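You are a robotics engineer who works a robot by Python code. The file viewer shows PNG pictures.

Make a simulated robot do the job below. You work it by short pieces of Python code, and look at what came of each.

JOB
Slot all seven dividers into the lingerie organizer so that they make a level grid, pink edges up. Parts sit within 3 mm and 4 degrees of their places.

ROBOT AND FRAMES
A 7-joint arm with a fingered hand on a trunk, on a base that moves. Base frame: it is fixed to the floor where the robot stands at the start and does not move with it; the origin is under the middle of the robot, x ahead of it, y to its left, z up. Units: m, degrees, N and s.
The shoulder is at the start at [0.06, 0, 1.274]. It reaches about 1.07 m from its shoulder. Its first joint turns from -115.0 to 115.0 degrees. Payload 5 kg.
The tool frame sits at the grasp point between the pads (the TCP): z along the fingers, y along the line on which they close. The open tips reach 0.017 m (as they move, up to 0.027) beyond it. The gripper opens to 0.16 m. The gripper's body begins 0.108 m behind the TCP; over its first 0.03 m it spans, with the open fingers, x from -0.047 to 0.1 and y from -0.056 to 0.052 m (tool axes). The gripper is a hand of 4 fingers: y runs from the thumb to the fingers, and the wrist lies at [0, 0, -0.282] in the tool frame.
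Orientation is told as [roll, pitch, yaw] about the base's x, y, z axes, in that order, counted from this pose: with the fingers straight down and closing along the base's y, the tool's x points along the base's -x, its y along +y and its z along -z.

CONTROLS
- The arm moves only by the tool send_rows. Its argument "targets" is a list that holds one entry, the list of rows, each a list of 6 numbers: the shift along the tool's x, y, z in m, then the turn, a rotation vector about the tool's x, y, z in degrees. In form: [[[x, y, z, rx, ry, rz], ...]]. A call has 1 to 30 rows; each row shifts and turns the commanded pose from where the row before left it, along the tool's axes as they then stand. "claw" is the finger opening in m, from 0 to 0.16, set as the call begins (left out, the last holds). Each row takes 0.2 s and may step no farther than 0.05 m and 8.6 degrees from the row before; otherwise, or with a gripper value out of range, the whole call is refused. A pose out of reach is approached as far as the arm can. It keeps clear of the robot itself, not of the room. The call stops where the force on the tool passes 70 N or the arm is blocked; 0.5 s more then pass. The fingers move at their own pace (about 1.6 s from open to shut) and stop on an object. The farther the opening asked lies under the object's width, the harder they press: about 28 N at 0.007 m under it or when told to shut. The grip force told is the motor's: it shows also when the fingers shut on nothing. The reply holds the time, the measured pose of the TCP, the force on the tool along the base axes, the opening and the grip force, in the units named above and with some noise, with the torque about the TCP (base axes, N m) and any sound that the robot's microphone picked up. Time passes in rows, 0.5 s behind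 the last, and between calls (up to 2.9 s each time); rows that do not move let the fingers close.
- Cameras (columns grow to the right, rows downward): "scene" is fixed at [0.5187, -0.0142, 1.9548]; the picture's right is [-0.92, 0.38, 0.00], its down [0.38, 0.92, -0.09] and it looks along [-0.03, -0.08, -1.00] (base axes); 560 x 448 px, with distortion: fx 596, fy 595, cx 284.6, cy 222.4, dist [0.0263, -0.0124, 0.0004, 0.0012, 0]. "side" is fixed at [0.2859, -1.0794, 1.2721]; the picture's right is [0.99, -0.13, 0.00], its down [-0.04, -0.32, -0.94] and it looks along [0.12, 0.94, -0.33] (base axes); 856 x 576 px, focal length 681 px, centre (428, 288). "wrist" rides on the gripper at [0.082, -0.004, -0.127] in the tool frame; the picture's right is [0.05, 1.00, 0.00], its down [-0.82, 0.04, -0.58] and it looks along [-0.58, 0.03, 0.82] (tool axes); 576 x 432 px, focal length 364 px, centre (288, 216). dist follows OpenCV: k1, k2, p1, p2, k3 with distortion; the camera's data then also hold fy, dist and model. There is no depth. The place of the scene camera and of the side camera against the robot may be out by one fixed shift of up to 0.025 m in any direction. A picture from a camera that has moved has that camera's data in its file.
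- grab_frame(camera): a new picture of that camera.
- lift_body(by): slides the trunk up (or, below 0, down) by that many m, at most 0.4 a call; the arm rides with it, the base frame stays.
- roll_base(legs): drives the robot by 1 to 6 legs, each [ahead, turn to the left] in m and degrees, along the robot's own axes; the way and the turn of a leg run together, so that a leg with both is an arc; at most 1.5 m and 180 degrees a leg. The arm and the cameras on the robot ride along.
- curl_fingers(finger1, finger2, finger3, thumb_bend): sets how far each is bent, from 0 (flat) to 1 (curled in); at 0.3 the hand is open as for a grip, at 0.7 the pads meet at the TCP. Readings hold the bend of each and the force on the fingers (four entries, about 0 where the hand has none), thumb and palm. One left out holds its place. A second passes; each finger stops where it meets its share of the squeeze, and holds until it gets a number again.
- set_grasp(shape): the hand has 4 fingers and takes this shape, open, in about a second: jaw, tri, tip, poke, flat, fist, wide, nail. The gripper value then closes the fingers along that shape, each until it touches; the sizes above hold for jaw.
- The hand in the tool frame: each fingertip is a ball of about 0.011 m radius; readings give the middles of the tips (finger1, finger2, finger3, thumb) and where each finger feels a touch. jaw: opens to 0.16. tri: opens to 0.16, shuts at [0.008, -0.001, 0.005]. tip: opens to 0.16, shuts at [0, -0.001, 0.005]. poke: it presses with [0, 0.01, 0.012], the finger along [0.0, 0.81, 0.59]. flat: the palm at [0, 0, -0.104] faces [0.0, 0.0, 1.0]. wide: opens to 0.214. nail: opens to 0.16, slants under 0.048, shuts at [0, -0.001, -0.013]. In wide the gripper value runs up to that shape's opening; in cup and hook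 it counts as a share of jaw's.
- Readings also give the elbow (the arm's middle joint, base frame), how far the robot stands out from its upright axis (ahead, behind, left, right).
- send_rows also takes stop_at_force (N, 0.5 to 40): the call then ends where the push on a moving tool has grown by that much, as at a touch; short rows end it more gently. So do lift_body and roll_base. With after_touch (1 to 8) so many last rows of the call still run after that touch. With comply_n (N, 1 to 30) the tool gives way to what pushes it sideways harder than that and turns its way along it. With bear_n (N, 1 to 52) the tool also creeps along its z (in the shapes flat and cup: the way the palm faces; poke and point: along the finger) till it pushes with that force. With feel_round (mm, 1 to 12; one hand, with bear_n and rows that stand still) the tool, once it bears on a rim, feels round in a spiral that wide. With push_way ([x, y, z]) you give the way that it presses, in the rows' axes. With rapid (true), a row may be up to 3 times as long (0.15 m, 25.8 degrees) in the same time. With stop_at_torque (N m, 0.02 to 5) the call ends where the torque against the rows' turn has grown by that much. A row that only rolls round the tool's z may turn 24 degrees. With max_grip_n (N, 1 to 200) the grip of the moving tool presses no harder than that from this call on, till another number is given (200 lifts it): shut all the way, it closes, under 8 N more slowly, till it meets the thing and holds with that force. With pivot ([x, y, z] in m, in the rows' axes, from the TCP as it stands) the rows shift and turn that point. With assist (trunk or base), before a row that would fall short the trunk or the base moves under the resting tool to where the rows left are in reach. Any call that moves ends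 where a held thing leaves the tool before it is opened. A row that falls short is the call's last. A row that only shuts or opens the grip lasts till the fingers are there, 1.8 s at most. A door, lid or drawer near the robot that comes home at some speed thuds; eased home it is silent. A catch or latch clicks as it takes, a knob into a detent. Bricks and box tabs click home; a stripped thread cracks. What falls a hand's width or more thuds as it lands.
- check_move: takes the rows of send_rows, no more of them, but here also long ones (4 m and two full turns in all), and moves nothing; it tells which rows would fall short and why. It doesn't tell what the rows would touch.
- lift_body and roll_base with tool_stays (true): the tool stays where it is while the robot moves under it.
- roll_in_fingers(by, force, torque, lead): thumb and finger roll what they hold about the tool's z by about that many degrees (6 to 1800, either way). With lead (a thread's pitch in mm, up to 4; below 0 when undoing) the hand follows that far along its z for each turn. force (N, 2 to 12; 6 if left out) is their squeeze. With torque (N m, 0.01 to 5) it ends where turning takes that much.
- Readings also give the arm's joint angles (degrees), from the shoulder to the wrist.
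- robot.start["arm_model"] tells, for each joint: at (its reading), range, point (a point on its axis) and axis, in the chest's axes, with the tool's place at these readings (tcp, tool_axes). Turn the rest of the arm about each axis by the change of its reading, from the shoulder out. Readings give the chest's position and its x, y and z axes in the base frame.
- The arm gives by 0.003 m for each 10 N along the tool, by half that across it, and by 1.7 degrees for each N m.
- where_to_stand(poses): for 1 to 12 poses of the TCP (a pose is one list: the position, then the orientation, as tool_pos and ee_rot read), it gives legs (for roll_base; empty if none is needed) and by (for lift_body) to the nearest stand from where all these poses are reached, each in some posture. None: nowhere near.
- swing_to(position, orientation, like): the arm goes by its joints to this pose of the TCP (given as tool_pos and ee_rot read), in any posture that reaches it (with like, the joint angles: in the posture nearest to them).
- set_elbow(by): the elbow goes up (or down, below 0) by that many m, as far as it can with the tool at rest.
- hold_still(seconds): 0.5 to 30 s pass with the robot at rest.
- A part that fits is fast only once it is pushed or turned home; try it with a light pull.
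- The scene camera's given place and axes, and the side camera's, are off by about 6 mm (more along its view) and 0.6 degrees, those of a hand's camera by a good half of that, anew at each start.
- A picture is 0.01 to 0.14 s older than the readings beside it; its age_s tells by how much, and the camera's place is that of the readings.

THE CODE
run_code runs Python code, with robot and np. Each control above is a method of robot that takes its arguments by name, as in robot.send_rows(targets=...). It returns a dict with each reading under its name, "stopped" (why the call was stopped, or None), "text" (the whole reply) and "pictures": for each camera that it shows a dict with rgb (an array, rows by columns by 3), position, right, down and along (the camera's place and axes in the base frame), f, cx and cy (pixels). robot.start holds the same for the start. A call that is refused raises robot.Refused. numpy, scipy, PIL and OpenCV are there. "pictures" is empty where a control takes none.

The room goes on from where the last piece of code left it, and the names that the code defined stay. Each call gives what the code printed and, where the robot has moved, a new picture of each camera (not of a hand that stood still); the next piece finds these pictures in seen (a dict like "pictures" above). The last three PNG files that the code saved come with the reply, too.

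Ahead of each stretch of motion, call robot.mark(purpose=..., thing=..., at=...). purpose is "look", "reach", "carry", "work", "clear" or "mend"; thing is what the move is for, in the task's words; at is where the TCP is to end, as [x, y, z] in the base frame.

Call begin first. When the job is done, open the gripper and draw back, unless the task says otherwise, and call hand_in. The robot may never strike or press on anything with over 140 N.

Request:
begin()

```text
The code runs in /workdir/runs/start0.
time_s: 0.0
tool_pos: [0.0782, -0.6086, 1.0151]
ee_rot: [0.0, 0.0, 0.1]
wrist_force: [-0.3, 0.1, 0.5]
moment: [-0.04, -0.01, 0.01]
gripper_width: 0.16
finger_force: 0.0
shape: jaw
bend: [0.3, 0.3, 0.3, 0.3]
finger forces: [0.1, 0.0, 0.0, 0.0, 0.0, 0.0]
fingertips: [[0.03, 0.0901, 0.007], [-0.0001, 0.0896, 0.007], [-0.0296, 0.0908, 0.0062], [-0.0011, -0.0926, 0.0047]]
joint angles: [43.0, 90.3, -93.4, 89.8, 52.5, 114.3, 99.3]
elbow: [0.316, -0.294, 1.2757]
trunk travel left (down, up): [-0.883, 0.107]
robot x, y, heading: [0.0003, 0.0001, -0.2]
stands out: [0.393, 0.302, 0.345, 0.716]
chest position: [0.0, -0.0011, 1.2752]
chest axes: [[1.0, 0.0, 0.0], [0.0, 1.0, 0.0002], [0.0, -0.0002, 1.0]]
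at 0 s; pictures: scene, wrist, side
```

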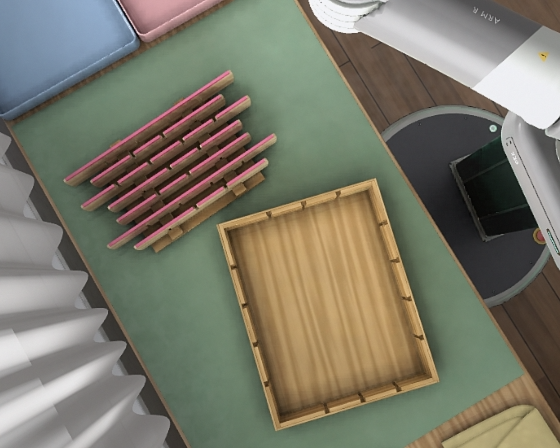

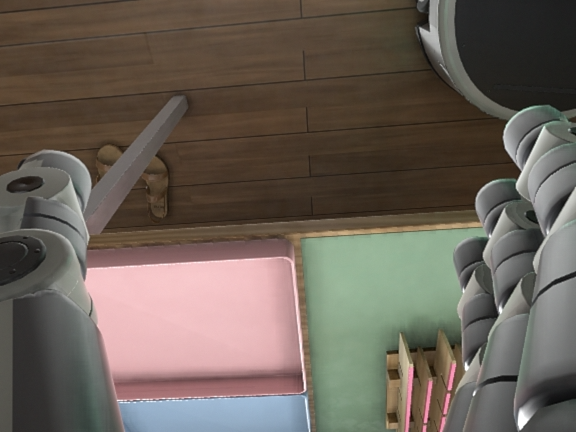

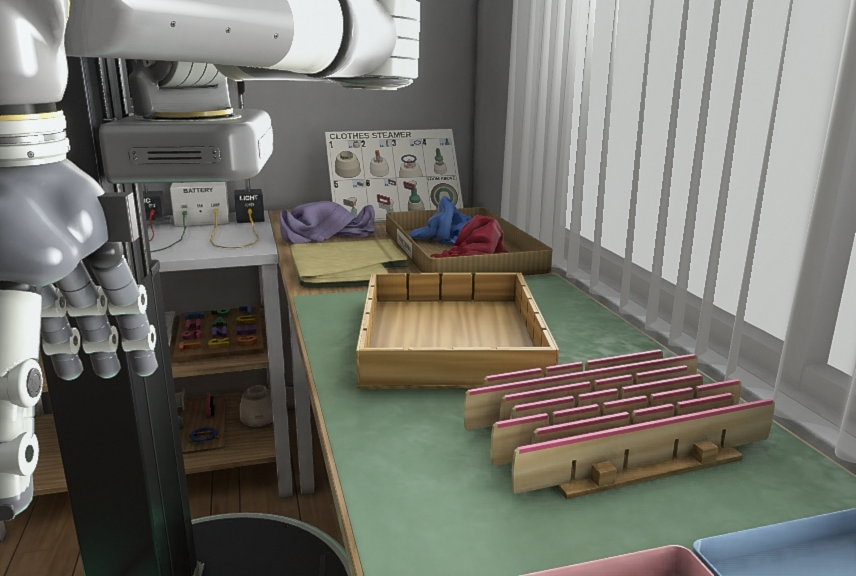

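```python
import cv2, json
from PIL import Image
print(robot.start.keys())
for k,v in robot.start['pictures'].items():
    print(k,{a:b for a,b in v.items() if a!='rgb'})
print(robot.start['arm_model'])
def crop(rgb,box,s,name):
    x0,y0,x1,y1=box
    im=cv2.resize(rgb[y0:y1,x0:x1],None,fx=s,fy=s,interpolation=cv2.INTER_CUBIC)
    Image.fromarray(im).save(name)
P=robot.start['pictures']
crop(P['scene']['rgb'],(50,55,290,265),5,'a.png')
crop(P['scene']['rgb'],(200,165,450,440),4,'b.png')
crop(P['side']['rgb'],(450,335,790,510),4,'c.png')
```

```text
dict_keys(['stopped', 'text', 'time_s', 'tool_pos', 'ee_rot', 'wrist_force', 'moment', 'gripper_width', 'finger_force', 'shape', 'bend', 'finger forces', 'fingertips', 'joint angles', 'elbow', 'trunk travel left (down, up)', 'robot x, y, heading', 'stands out', 'chest position', 'chest axes', 'pictures', 'arm_model'])
scene {'position': array([ 0.5187, -0.0142,  1.9548]), 'right': array([-0.923 ,  0.3847,  0.    ]), 'down': array([ 0.3832,  0.9193, -0.09  ]), 'along': array([-0.0346, -0.0831, -0.9959]), 'f': 596.0, 'cx': 284.6, 'cy': 222.4, 'fy': 595.0, 'dist': array([ 0.0263, -0.0124,  0.0004,  0.0012,  0.    ]), 'model': 'radial', 'age_s': 0.05}
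wrist {'position': array([-0.0031, -0.61  ,  1.1425]), 'right': array([-0.0531,  0.9986, -0.0011]), 'down': array([0.8159, 0.0441, 0.5765]), 'along': array([ 0.5758,  0.0296, -0.8171]), 'f': 363.6, 'cx': 288.0, 'cy': 216.0, 'age_s': 0.031}
side {'position': array([ 0.2859, -1.0794,  1.2721]), 'right': array([ 0.9921, -0.1252,  0.    ]), 'down': array([-0.041 , -0.3249, -0.9449]), 'along': array([ 0.1183,  0.9374, -0.3275]), 'f': 681.2, 'cx': 428.0, 'cy': 288.0, 'age_s': 0.042}
{'at': [43.01, 90.3, -93.39, 89.85, 52.54, 114.35, 99.3], 'range': [[-112.0, 112.0], [-18.0, 155.0], [-147.0, 147.0], [2.0, 147.0], [-164.0, 164.0], [-164.0, 164.0], [-172.0, 172.0]], 'point': [[0.06, 0.0002, -0.0999], [0.06, 0.0002, 0.0001], [0.1448, -0.0789, -0.0005], [0.316, -0.2925, 0.0004], [0.2596, -0.4115, 0.0076], [0.0781, -0.6072, 0.0235], [0.0781, -0.6072, -0.0465]], 'axis': [[0.0, -0.0002, -1.0], [0.6821, 0.7313, -0.0001], [0.7312, -0.6821, -0.0052], [-0.0441, -0.0397, -0.9982], [-0.6787, -0.732, 0.0592], [0.1411, -0.8545, -0.4998], [0.0001, -0.0004, -1.0]], 'slides': [False, False, False, False, False, False, False], 'tcp': [0.0781, -0.6073, -0.2583], 'tool_axes': [[-1.0, -0.0013, -0.0001], [-0.0013, 1.0, -0.0004], [0.0001, -0.0004, -1.0]]}
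at 0 s; pictures: a.png, b.png, c.png
```

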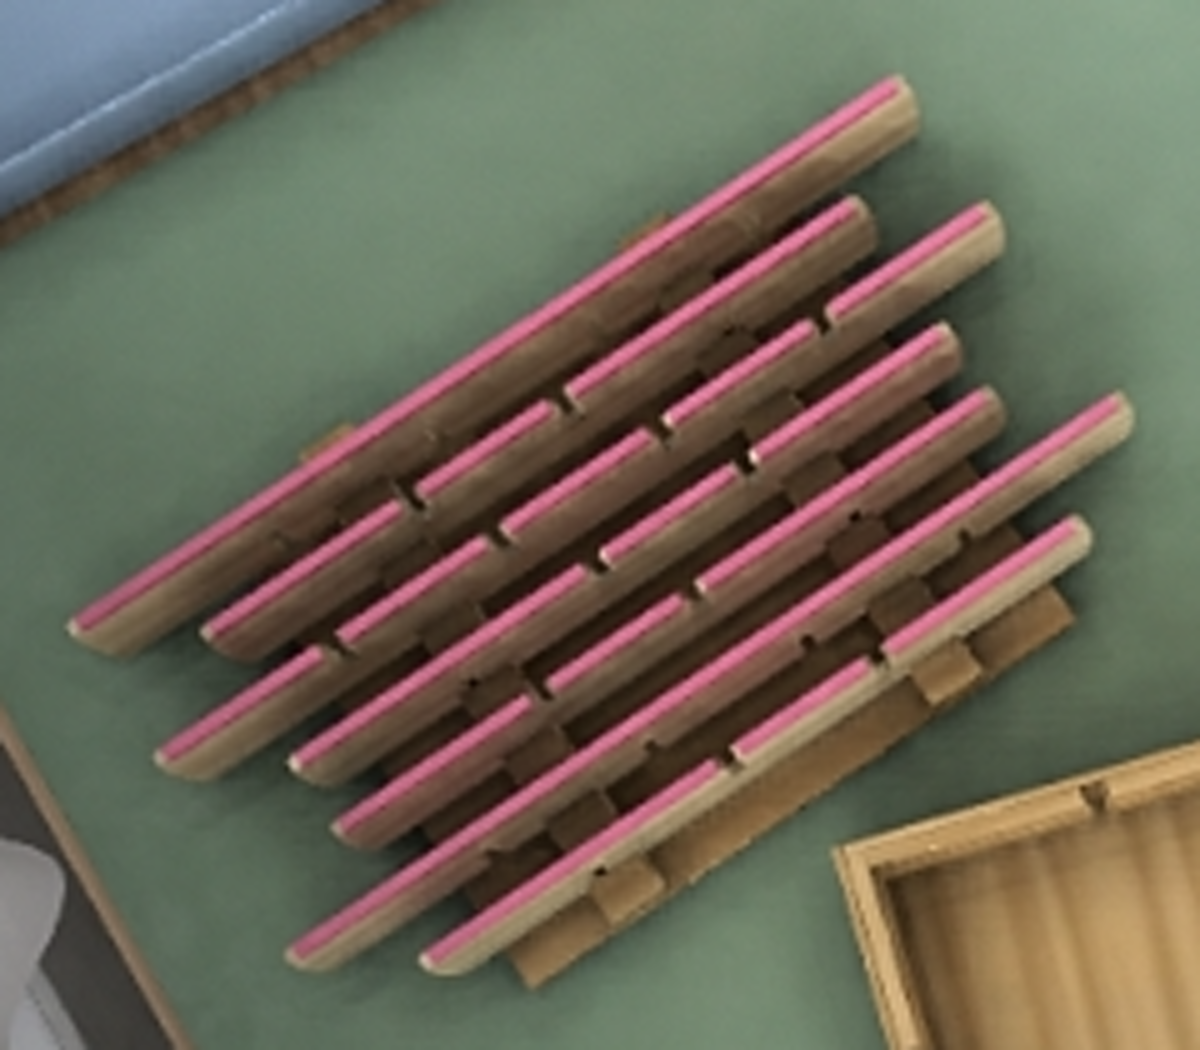

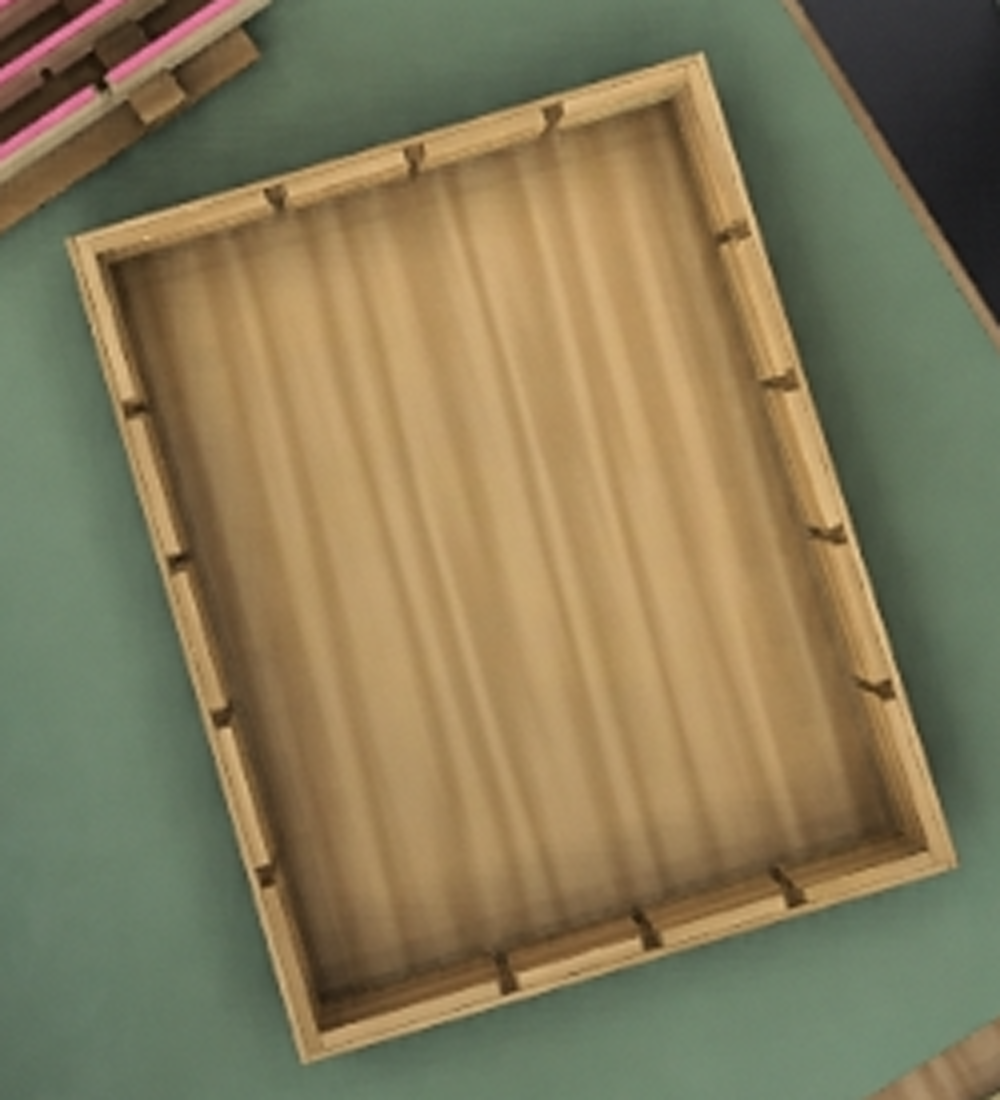

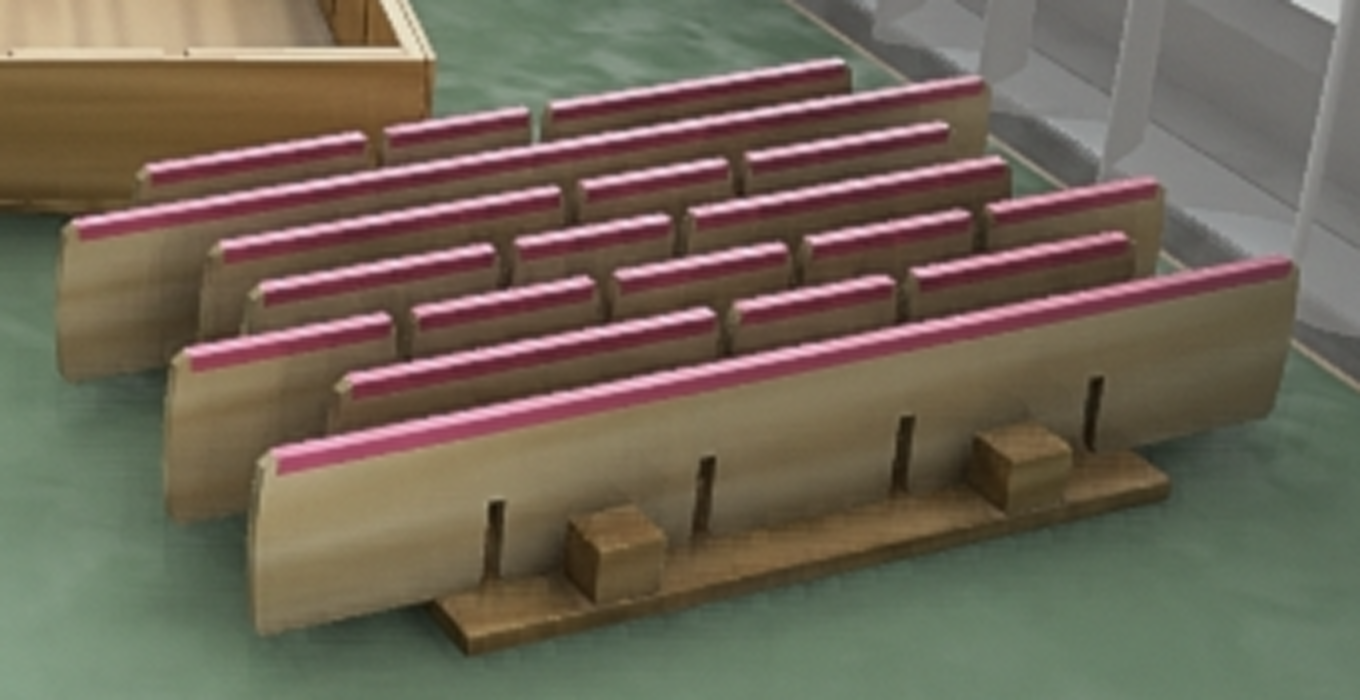

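```python
def grab(cam,n=1):
    acc=None
    for i in range(n):
        r=robot.grab_frame(camera=cam)
        p=r['pictures'][cam]
        acc=p['rgb'].astype(np.float32) if acc is None else acc+p['rgb']
    q=dict(p); q['rgb']=np.clip(acc/n+.5,0,255).astype(np.uint8); q['f32']=acc/n
    q['r']={k:v for k,v in r.items() if k!='pictures'}
    return q
import time
t=time.time()
S0=grab('scene',8); D0=grab('side',8); W0=grab('wrist',4)
print(time.time()-t, W0['r'])
crop(D0['rgb'],(345,260,575,400),6,'a.png')
crop(D0['rgb'],(0,130,200,540),3,'b.png')
crop(W0['rgb'],(330,200,530,432),5,'c.png')
```

```text
18.777724027633667 {'stopped': None, 'text': 'taken', 'taken': ''}
at 0 s; pictures: a.png, b.png, c.png
```

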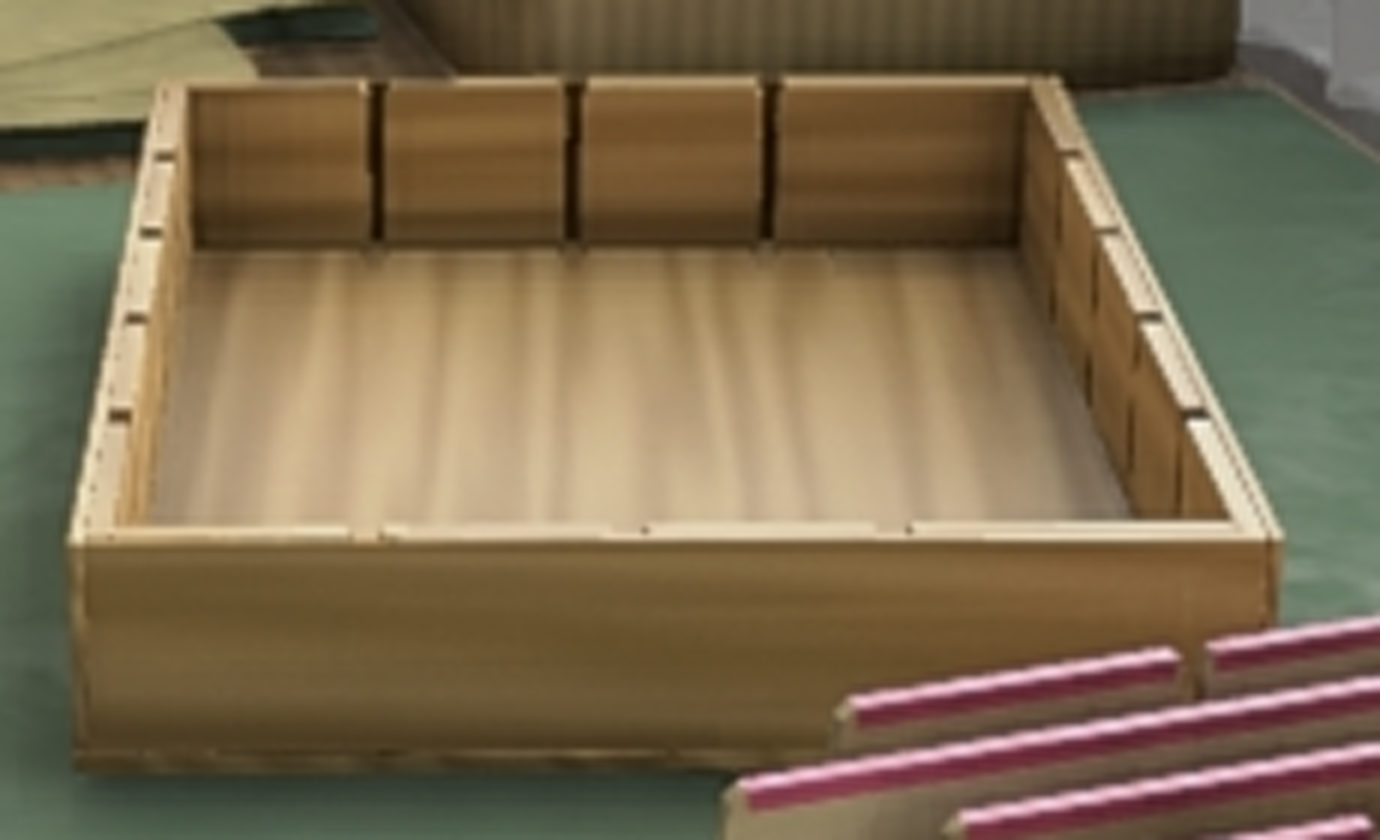

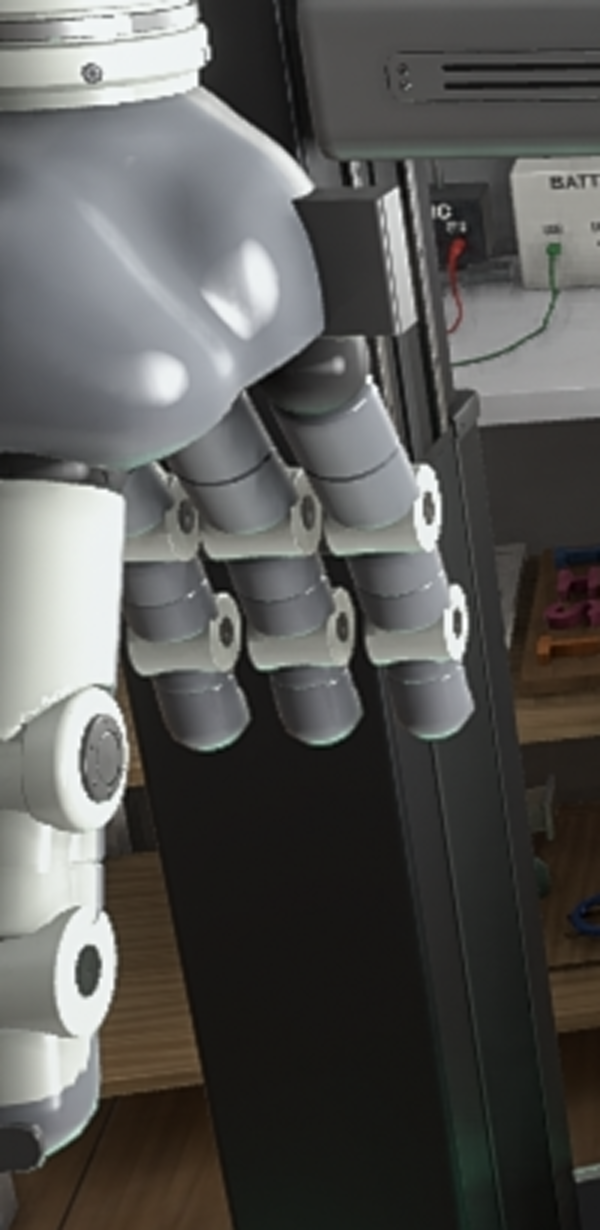

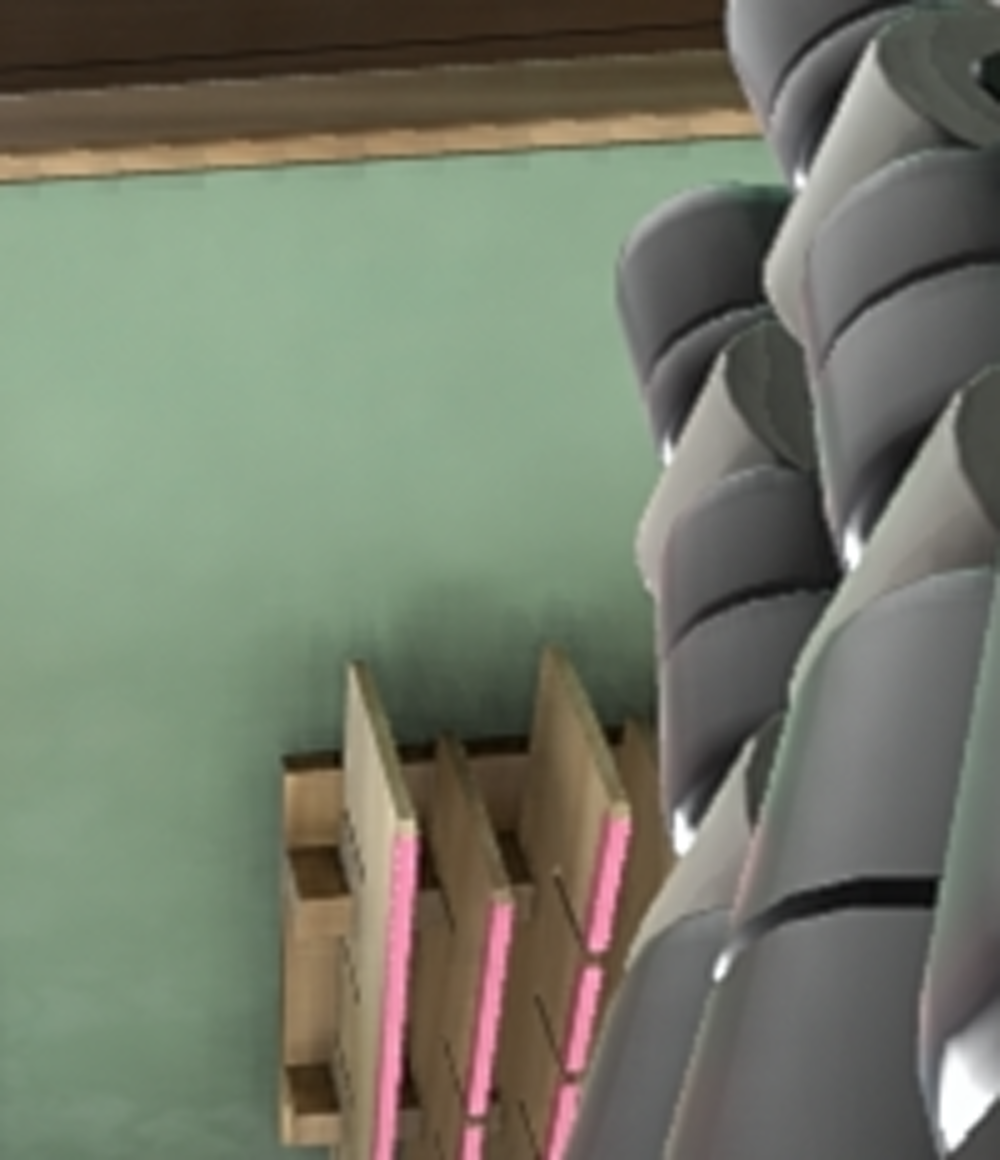

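```python
from scipy.spatial.transform import Rotation as Rot
from scipy.optimize import least_squares
np.set_printoptions(precision=4,suppress=True,linewidth=160)
def camR(c):
    M=np.array([c['right'],c['down'],c['along']],float)
    U,_,Vt=np.linalg.svd(M); return U@Vt
def proj(c,X):
    X=np.atleast_2d(np.array(X,float)); q=(X-c['position'])@camR(c).T
    x=q[:,0]/q[:,2]; y=q[:,1]/q[:,2]
    if 'dist' in c:
        k1,k2,p1,p2,k3=c['dist']; r2=x*x+y*y; g=1+k1*r2+k2*r2*r2+k3*r2**3
        x,y=x*g+2*p1*x*y+p2*(r2+2*x*x), y*g+p1*(r2+2*y*y)+2*p2*x*y
    return np.c_[c['f']*x+c['cx'],c.get('fy',c['f'])*y+c['cy']]
def ray(c,uv):
    x=(uv[0]-c['cx'])/c['f']; y=(uv[1]-c['cy'])/c.get('fy',c['f'])
    if 'dist' in c:
        k1,k2,p1,p2,k3=c['dist']; x0,y0=x,y
        for i in range(10):
            r2=x*x+y*y; g=1+k1*r2+k2*r2*r2+k3*r2**3
            x=(x0-2*p1*x*y-p2*(r2+2*x*x))/g; y=(y0-p1*(r2+2*y*y)-2*p2*x*y)/g
    d=np.array([x,y,1.])@camR(c); return d/np.linalg.norm(d)
def onz(c,uv,z):
    d=ray(c,uv); return c['position']+d*(z-c['position'][2])/d[2]
def tri(obs):
    A=np.zeros((3,3));b=np.zeros(3)
    for c,uv in obs:
        d=ray(c,uv);M=np.eye(3)-np.outer(d,d);A+=M;b+=M@c['position']
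    X=np.linalg.solve(A,b)
    return X,[np.round(proj(c,X)[0]-uv,1) for c,uv in obs]
sa=lambda X,Y:np.array([50+X/5,55+Y/5]); sb=lambda X,Y:np.array([200+X/4,165+Y/4])
da=lambda X,Y:np.array([345+X/6,260+Y/6]); dc=lambda X,Y:np.array([450+X/4,335+Y/4])
wc=lambda X,Y:np.array([330+X/5,200+Y/5])
pts={'c_near_robot':(sb(703,54),da(68,543)),'c_near_far':(sb(67,241),da(1284,540)),'c_back_robot':(sb(958,866),da(160,80)),'c_back_far':(sb(303,1064),da(1057,75)),
'1a':(sa(897,82),dc(272,453)),'1b':(sa(75,627),dc(1292,258)),'3a':(sa(985,208),dc(186,350)),'3b':(sa(160,758),dc(1160,180)),
'6a':(sa(1120,398),dc(75,220)),'6b':(sa(293,955),dc(985,78)),'7a':(sa(1078,521),dc(145,167)),'7b':(sa(427,962),dc(845,61))}
for k,(a,b) in pts.items(): print(k,*tri([(S0,a),(D0,b)]))
print(tri([(S0,sa(897,82)),(W0,wc(406,836))]),tri([(D0,dc(272,453)),(W0,wc(406,836))]))
print(tri([(S0,sa(985,208)),(W0,wc(618,818))]),tri([(D0,dc(186,350)),(W0,wc(618,818))]))
tips=np.array(robot.start['fingertips']); R0=np.diag([-1,1,-1.])
tw=np.array(robot.start['tool_pos'])+tips@R0.T
print(proj(D0,tw),proj(W0,tw))
```

```text
c_near_robot [ 0.2929 -0.1182  0.8406] [array([-1.9,  0.6]), array([-2.4, -0.4])]
c_near_far [ 0.6028 -0.1524  0.8385] [array([-1.7,  0.2]), array([-2.1,  0.1])]
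c_back_robot [0.3348 0.2711 0.8385] [array([-2. ,  0.5]), array([-1.7, -0.3])]
c_back_far [0.6446 0.2377 0.8378] [array([-1.7,  0.3]), array([-1.5,  0. ])]
1a [ 0.4696 -0.4175  0.8417] [array([-2.1,  0.3]), array([-3.5, -0.1])]
1b [ 0.8345 -0.3419  0.8386] [array([-1.5, -0.2]), array([-2.2,  0.3])]
3a [ 0.4575 -0.3586  0.8421] [array([-2.2,  0.3]), array([-3.4, -0.1])]
3b [ 0.823  -0.283   0.8384] [array([-1.5, -0.1]), array([-2.1,  0.3])]
6a [ 0.4386 -0.2705  0.8423] [array([-2.4,  0.5]), array([-3.4, -0.2])]
6b [ 0.8042 -0.1945  0.8381] [array([-1.8, -0. ]), array([-2.2,  0.3])]
7a [ 0.471  -0.233   0.8413] [array([-2.2,  0.4]), array([-3. , -0.1])]
7b [ 0.7588 -0.1727  0.838 ] [array([-1.7,  0. ]), array([-2.1,  0.2])]
(array([ 0.4641, -0.4125,  0.8438]), [array([1.5, 1.2]), array([-2.1,  1.3])]) (array([ 0.478 , -0.4029,  0.8322]), [array([ 0.1, -0.4]), array([-0.2, -0.3])])
(array([ 0.4517, -0.3546,  0.8436]), [array([1.4, 0.9]), array([-1.9,  1.1])]) (array([ 0.4655, -0.3434,  0.8326]), [array([ 0. , -0.1]), array([-0. , -0.1])])
[[ 71.0857 377.7337]
 [107.6798 376.018 ]
 [143.5654 372.6583]
 [ 14.6101 505.6655]] [[515.2838 135.1301]
 [485.806  199.8913]
 [466.6216 252.2504]
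 [ 61.0586 185.1664]]
at 0 s; pictures: none, as the robot has not moved
```

```python
from scipy.spatial.transform import Slerp
R0=np.diag([-1,1,-1.])
def Rof(rpy): return Rot.from_euler('xyz',rpy,degrees=True).as_matrix()@R0
def rpyof(R): return Rot.from_matrix(R@R0.T).as_euler('xyz',degrees=True)
def rows_from(p,R,poses):
    rows=[]
    for q,Q in poses:
        rows.append([float(v) for v in np.r_[R.T@(q-p),Rot.from_matrix(R.T@Q).as_rotvec(degrees=True)]]); p,R=q,Q
    return rows
p0=np.array(robot.start['tool_pos']); Rs=Rof(robot.start['ee_rot'])
def chk(seq):
    poses=[(np.array(s[:3],float),Rof([0,0,s[3]])) for s in seq]
    r=robot.check_move(targets=[rows_from(p0,Rs,poses)]); print(r['text']); return r
r=chk([(0.64,-0.32,0.95,11.7),(0.64,-0.32,0.83,11.7),(0.64,-0.32,0.93,11.7),(0.39,0.07,0.93,83.8),(0.39,0.07,0.83,83.8)])
print(r.keys())
r=chk([(0.64,-0.32,0.95,11.7),(0.64,-0.29,0.83,11.7),(0.55,-0.15,0.93,90),(0.47,0.1,0.93,173.8),(0.47,0.1,0.83,173.8)])
r=chk([(0.64,-0.32,0.95,-80),(0.64,-0.29,0.83,-168.3),(0.55,-0.15,0.93,-90),(0.47,0.1,0.93,-6),(0.47,0.1,0.83,-6)])
r=chk([(0.64,-0.32,0.95,11.7),(0.64,-0.29,0.83,11.7),(0.47,0.17,0.93,-6.2),(0.47,0.17,0.83,-6.2)])
r=chk([(0.64,-0.32,0.95,90),(0.64,-0.29,0.83,191.7),(0.55,-0.15,0.93,90),(0.47,0.1,0.93,-6),(0.47,0.1,0.83,-6)])
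```

```text
every row is in reach
fingertips at the last pose, as now bent (base frame): [[0.298, 0.051, 0.824], [0.301, 0.081, 0.824], [0.304, 0.111, 0.824], [0.482, 0.061, 0.827]]
dict_keys(['stopped', 'text', 'every row is in reach', 'fingertips at the last pose, as now bent (base frame)', 'pictures'])
every row is in reach
fingertips at the last pose, as now bent (base frame): [[0.49, 0.008, 0.824], [0.461, 0.011, 0.824], [0.431, 0.015, 0.824], [0.48, 0.192, 0.827]]
would fall short: row 1, 2, 3, 4, 5 (row 1: the arm would meet the robot's body; short by 0.226 m and 29.0 degrees; another posture of the arm reaches the last pose; with assist the robot looks for a place from which the rows are in reach)
fingertips at the last pose, as now bent (base frame): [[0.45, 0.193, 0.824], [0.48, 0.19, 0.824], [0.51, 0.187, 0.824], [0.461, 0.009, 0.827]]
would fall short: row 3, 4 (row 3: the arm would meet the robot's body; short by 0.233 m and 8.0 degrees; another posture of the arm reaches the last pose; with assist the robot looks for a place from which the rows are in reach)
fingertips at the last pose, as now bent (base frame): [[0.45, 0.264, 0.824], [0.48, 0.26, 0.824], [0.51, 0.257, 0.824], [0.46, 0.079, 0.827]]
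would fall short: row 4, 5 (row 4: the arm would meet the robot's body; short by 0.034 m and 13.0 degrees; another posture of the arm reaches the last pose; with assist the robot looks for a place from which the rows are in reach)
fingertips at the last pose, as now bent (base frame): [[0.45, 0.194, 0.824], [0.48, 0.19, 0.824], [0.51, 0.187, 0.824], [0.461, 0.009, 0.827]]
at 0 s; pictures: scene, wrist, side
```

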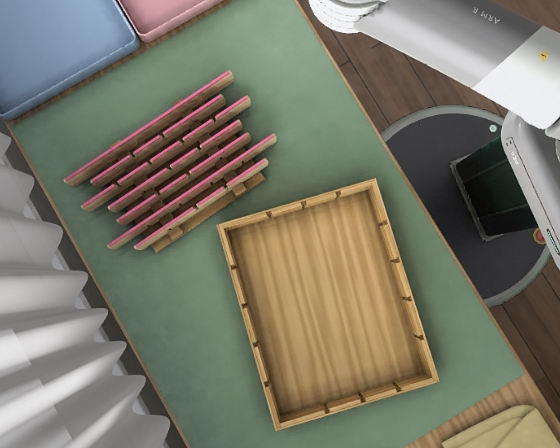

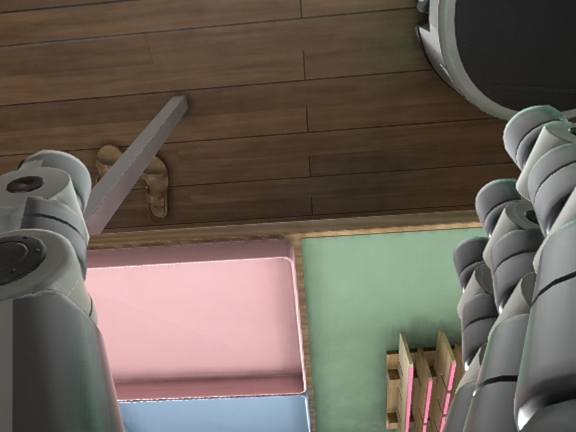

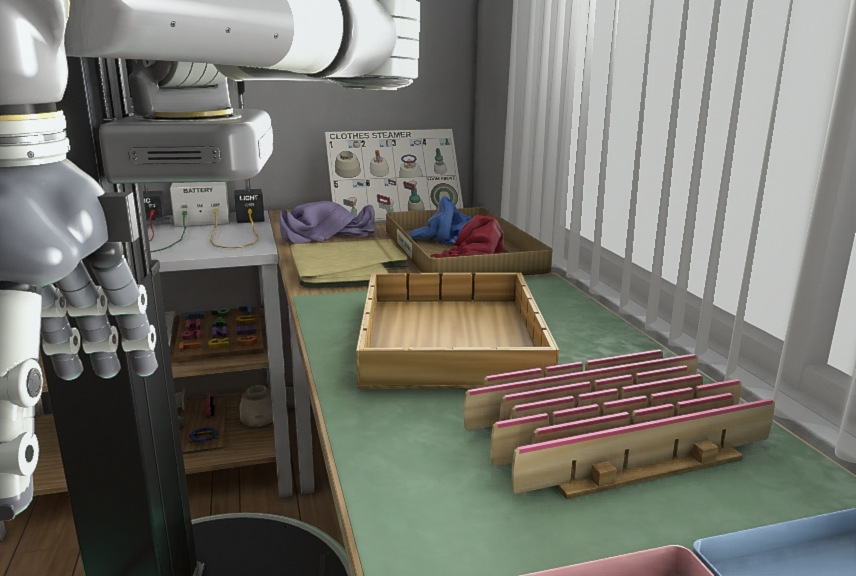

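```python
LOG=[]
class St: pass
st=St(); st.p=p0.copy(); st.R=Rof([0,0,0.05]); st.last=robot.start
def show(r):
    print({k:r[k] for k in ['stopped','time_s','tool_pos','ee_rot','wrist_force','moment','gripper_width','finger_force'] if k in r})
def send(poses,sync=False,**kw):
    rows=rows_from(st.p,st.R,poses)
    r=robot.send_rows(targets=[rows],**kw); st.last=r
    if r['stopped'] or sync:
        st.p=np.array(r['tool_pos']); st.R=Rof(r['ee_rot'])
    else: st.p,st.R=poses[-1][0].copy(),poses[-1][1].copy()
    LOG.append({k:v for k,v in r.items() if k!='pictures'})
    return r
def line(p,R,q,Q,n,ease=True):
    s=np.linspace(0,1,n+1)[1:]
    if ease: s=0.5*s+0.5*(3*s*s-2*s**3)
    rv=Rot.from_matrix(R.T@Q).as_rotvec()
    return [(p+(q-p)*t,R@Rot.from_rotvec(rv*t).as_matrix()) for t in s]
def goto(q,rpy,step=0.04,ang=6.5,n=None,**kw):
    q=np.array(q,float); Q=Rof(rpy) if np.ndim(rpy)==1 else rpy
    a=np.degrees(Rot.from_matrix(st.R.T@Q).magnitude())
    if n is None: n=int(max(2,np.ceil(np.linalg.norm(q-st.p)/step*1.02),np.ceil(a/ang)))
    return send(line(st.p,st.R,q,Q,n),**kw)
robot.mark(purpose='reach',thing='long divider with top slots',at=[0.635,-0.315,0.835])
r=goto([0.46,-0.355,0.99],[0,0,11.7],step=0.038)
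print(r['text']); print(r['pictures'].keys())
W1=grab('wrist',4); W1['pose']=(np.array(r['tool_pos']),Rof(r['ee_rot']))
S1=grab('scene',3); D1=grab('side',3)
print({a:b for a,b in W1.items() if a not in('rgb','f32')})
crop(W1['rgb'],(100,0,500,432),3,'a.png')
```

```text
time_s: 3.1
tool_pos: [0.4608, -0.3555, 0.9914]
ee_rot: [-0.2, 0.1, 11.7]
wrist_force: [0.2, -1.0, 0.4]
moment: [-0.01, -0.02, 0.0]
gripper_width: 0.16
finger_force: 0.0
shape: jaw
bend: [0.3, 0.3, 0.3, 0.3]
finger forces: [0.0, 0.0, 0.0, 0.0, 0.0, 0.0]
fingertips: [[0.0301, 0.0906, 0.0064], [0.0003, 0.0898, 0.0066], [-0.0299, 0.0909, 0.0062], [-0.0011, -0.0926, 0.0047]]
joint angles: [-11.3, 99.2, -96.6, 105.6, 55.1, 122.1, 123.0]
elbow: [0.4452, 0.0368, 1.2181]
joints allow a turn about the tool's z of: [60.0, -360.0]
trunk travel left (down, up): [-0.883, 0.107]
robot x, y, heading: [0.0003, 0.0001, -0.2]
stands out: [0.534, 0.302, 0.345, 0.464]
chest position: [0.0008, 0.0007, 1.2764]
chest axes: [[1.0, 0.0, 0.0], [0.0, 1.0, 0.0001], [0.0, -0.0001, 1.0]]
dict_keys([])
{'position': array([ 0.3799, -0.3744,  1.1175]), 'right': array([-0.2526,  0.9675, -0.0042]), 'down': array([0.7886, 0.2084, 0.5785]), 'along': array([ 0.5606,  0.1428, -0.8157]), 'f': 363.6, 'cx': 288.0, 'cy': 216.0, 'age_s': 0.044, 'r': {'stopped': None, 'text': 'taken', 'taken': ''}, 'pose': (array([ 0.4608, -0.3555,  0.9914]), array([[-0.9792, -0.2028, -0.001 ],
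       [-0.2028,  0.9792, -0.0038],
       [ 0.0017, -0.0035, -1.    ]]))}
at 3 s; pictures: scene, wrist, side, a.png
```

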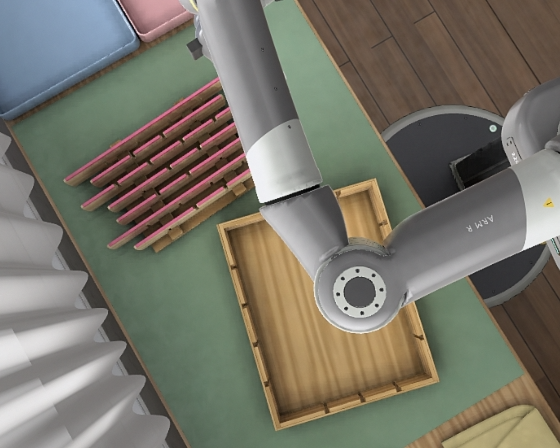

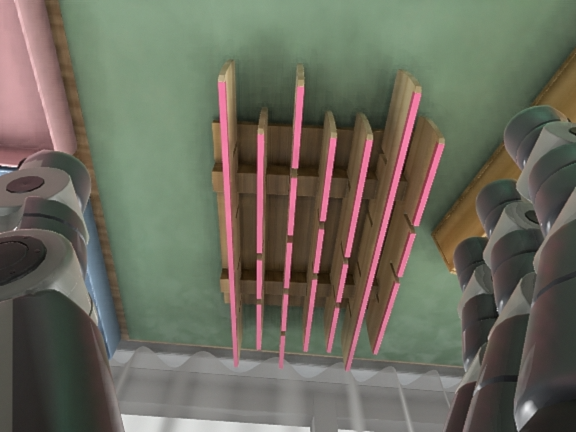

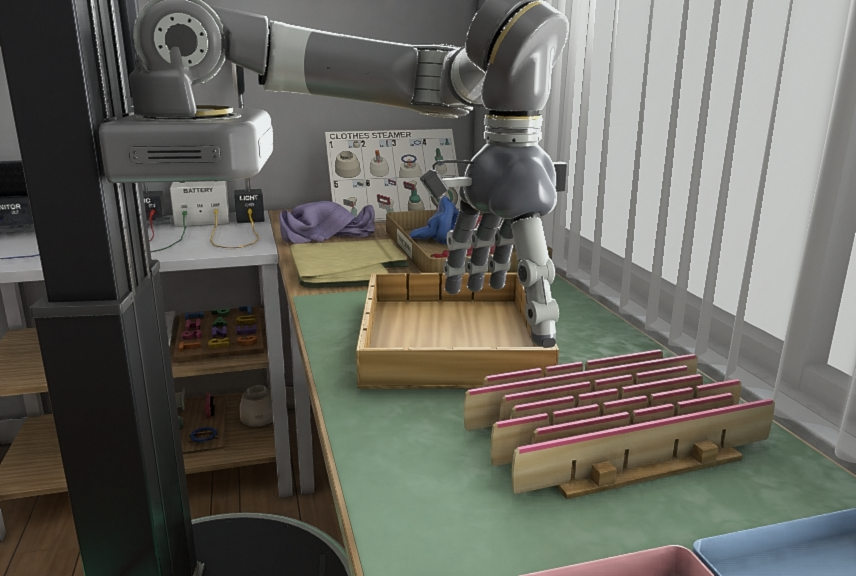

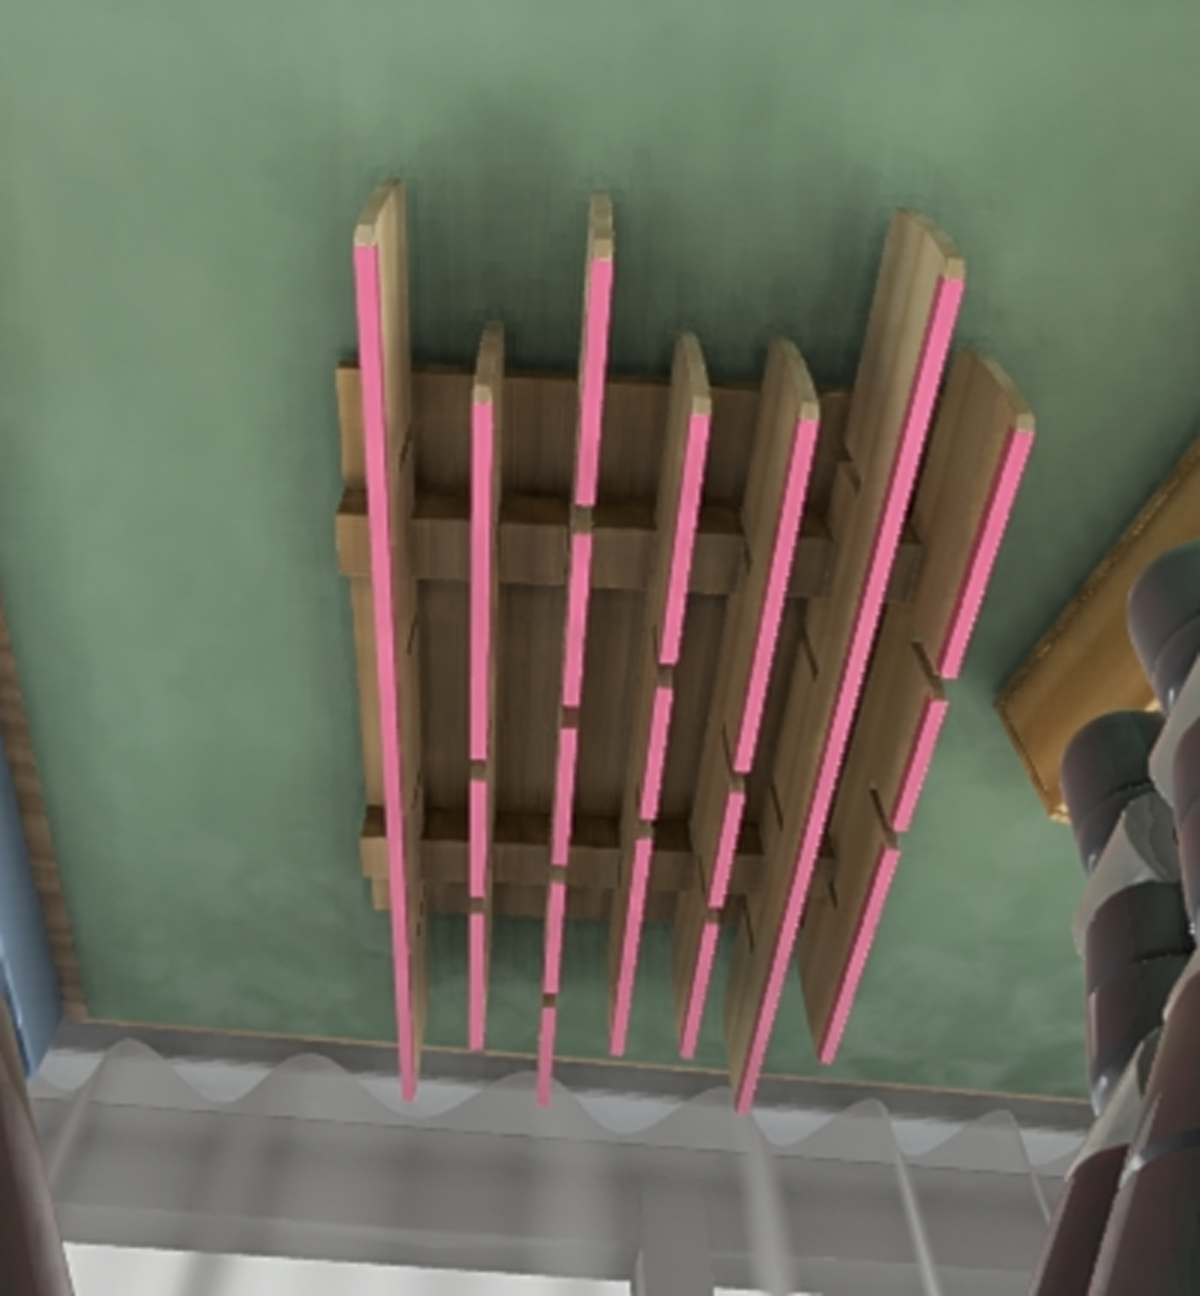

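```python
for i in range(3):
    c=robot.grab_frame(camera='wrist')['pictures']['wrist']; print(c['position'],c['right'],c['along'])
print(seen['wrist']['position'],W0['position'],P['wrist']['position'])
for c,(p,R) in [(W0,(p0,Rs)),(W1,W1['pose'])]:
    print(R.T@(c['position']-p), camR(c)@R)
crop(D1['rgb'],(410,100,590,360),5,'a.png')
crop(W1['rgb'],(200,50,460,160),5,'b.png')
crop(W1['rgb'],(200,240,420,380),6,'c.png')
```

```text
[ 0.3799 -0.3744  1.1175] [-0.2526  0.9675 -0.0042] [ 0.5606  0.1428 -0.8157]
[ 0.3799 -0.3744  1.1175] [-0.2526  0.9675 -0.0042] [ 0.5606  0.1428 -0.8157]
[ 0.3799 -0.3744  1.1175] [-0.2526  0.9675 -0.0042] [ 0.5606  0.1428 -0.8157]
[ 0.3799 -0.3744  1.1175] [-0.0031 -0.61    1.1425] [-0.0031 -0.61    1.1425]
[ 0.0813 -0.0013 -0.1274] [[ 0.0514  0.9987  0.0012]
 [-0.816   0.0426 -0.5765]
 [-0.5758  0.0287  0.8171]]
[ 0.0833 -0.0025 -0.1259] [[ 0.0511  0.9987  0.0008]
 [-0.8135  0.0421 -0.5801]
 [-0.5793  0.029   0.8146]]
at 3 s; pictures: a.png, b.png, c.png
```

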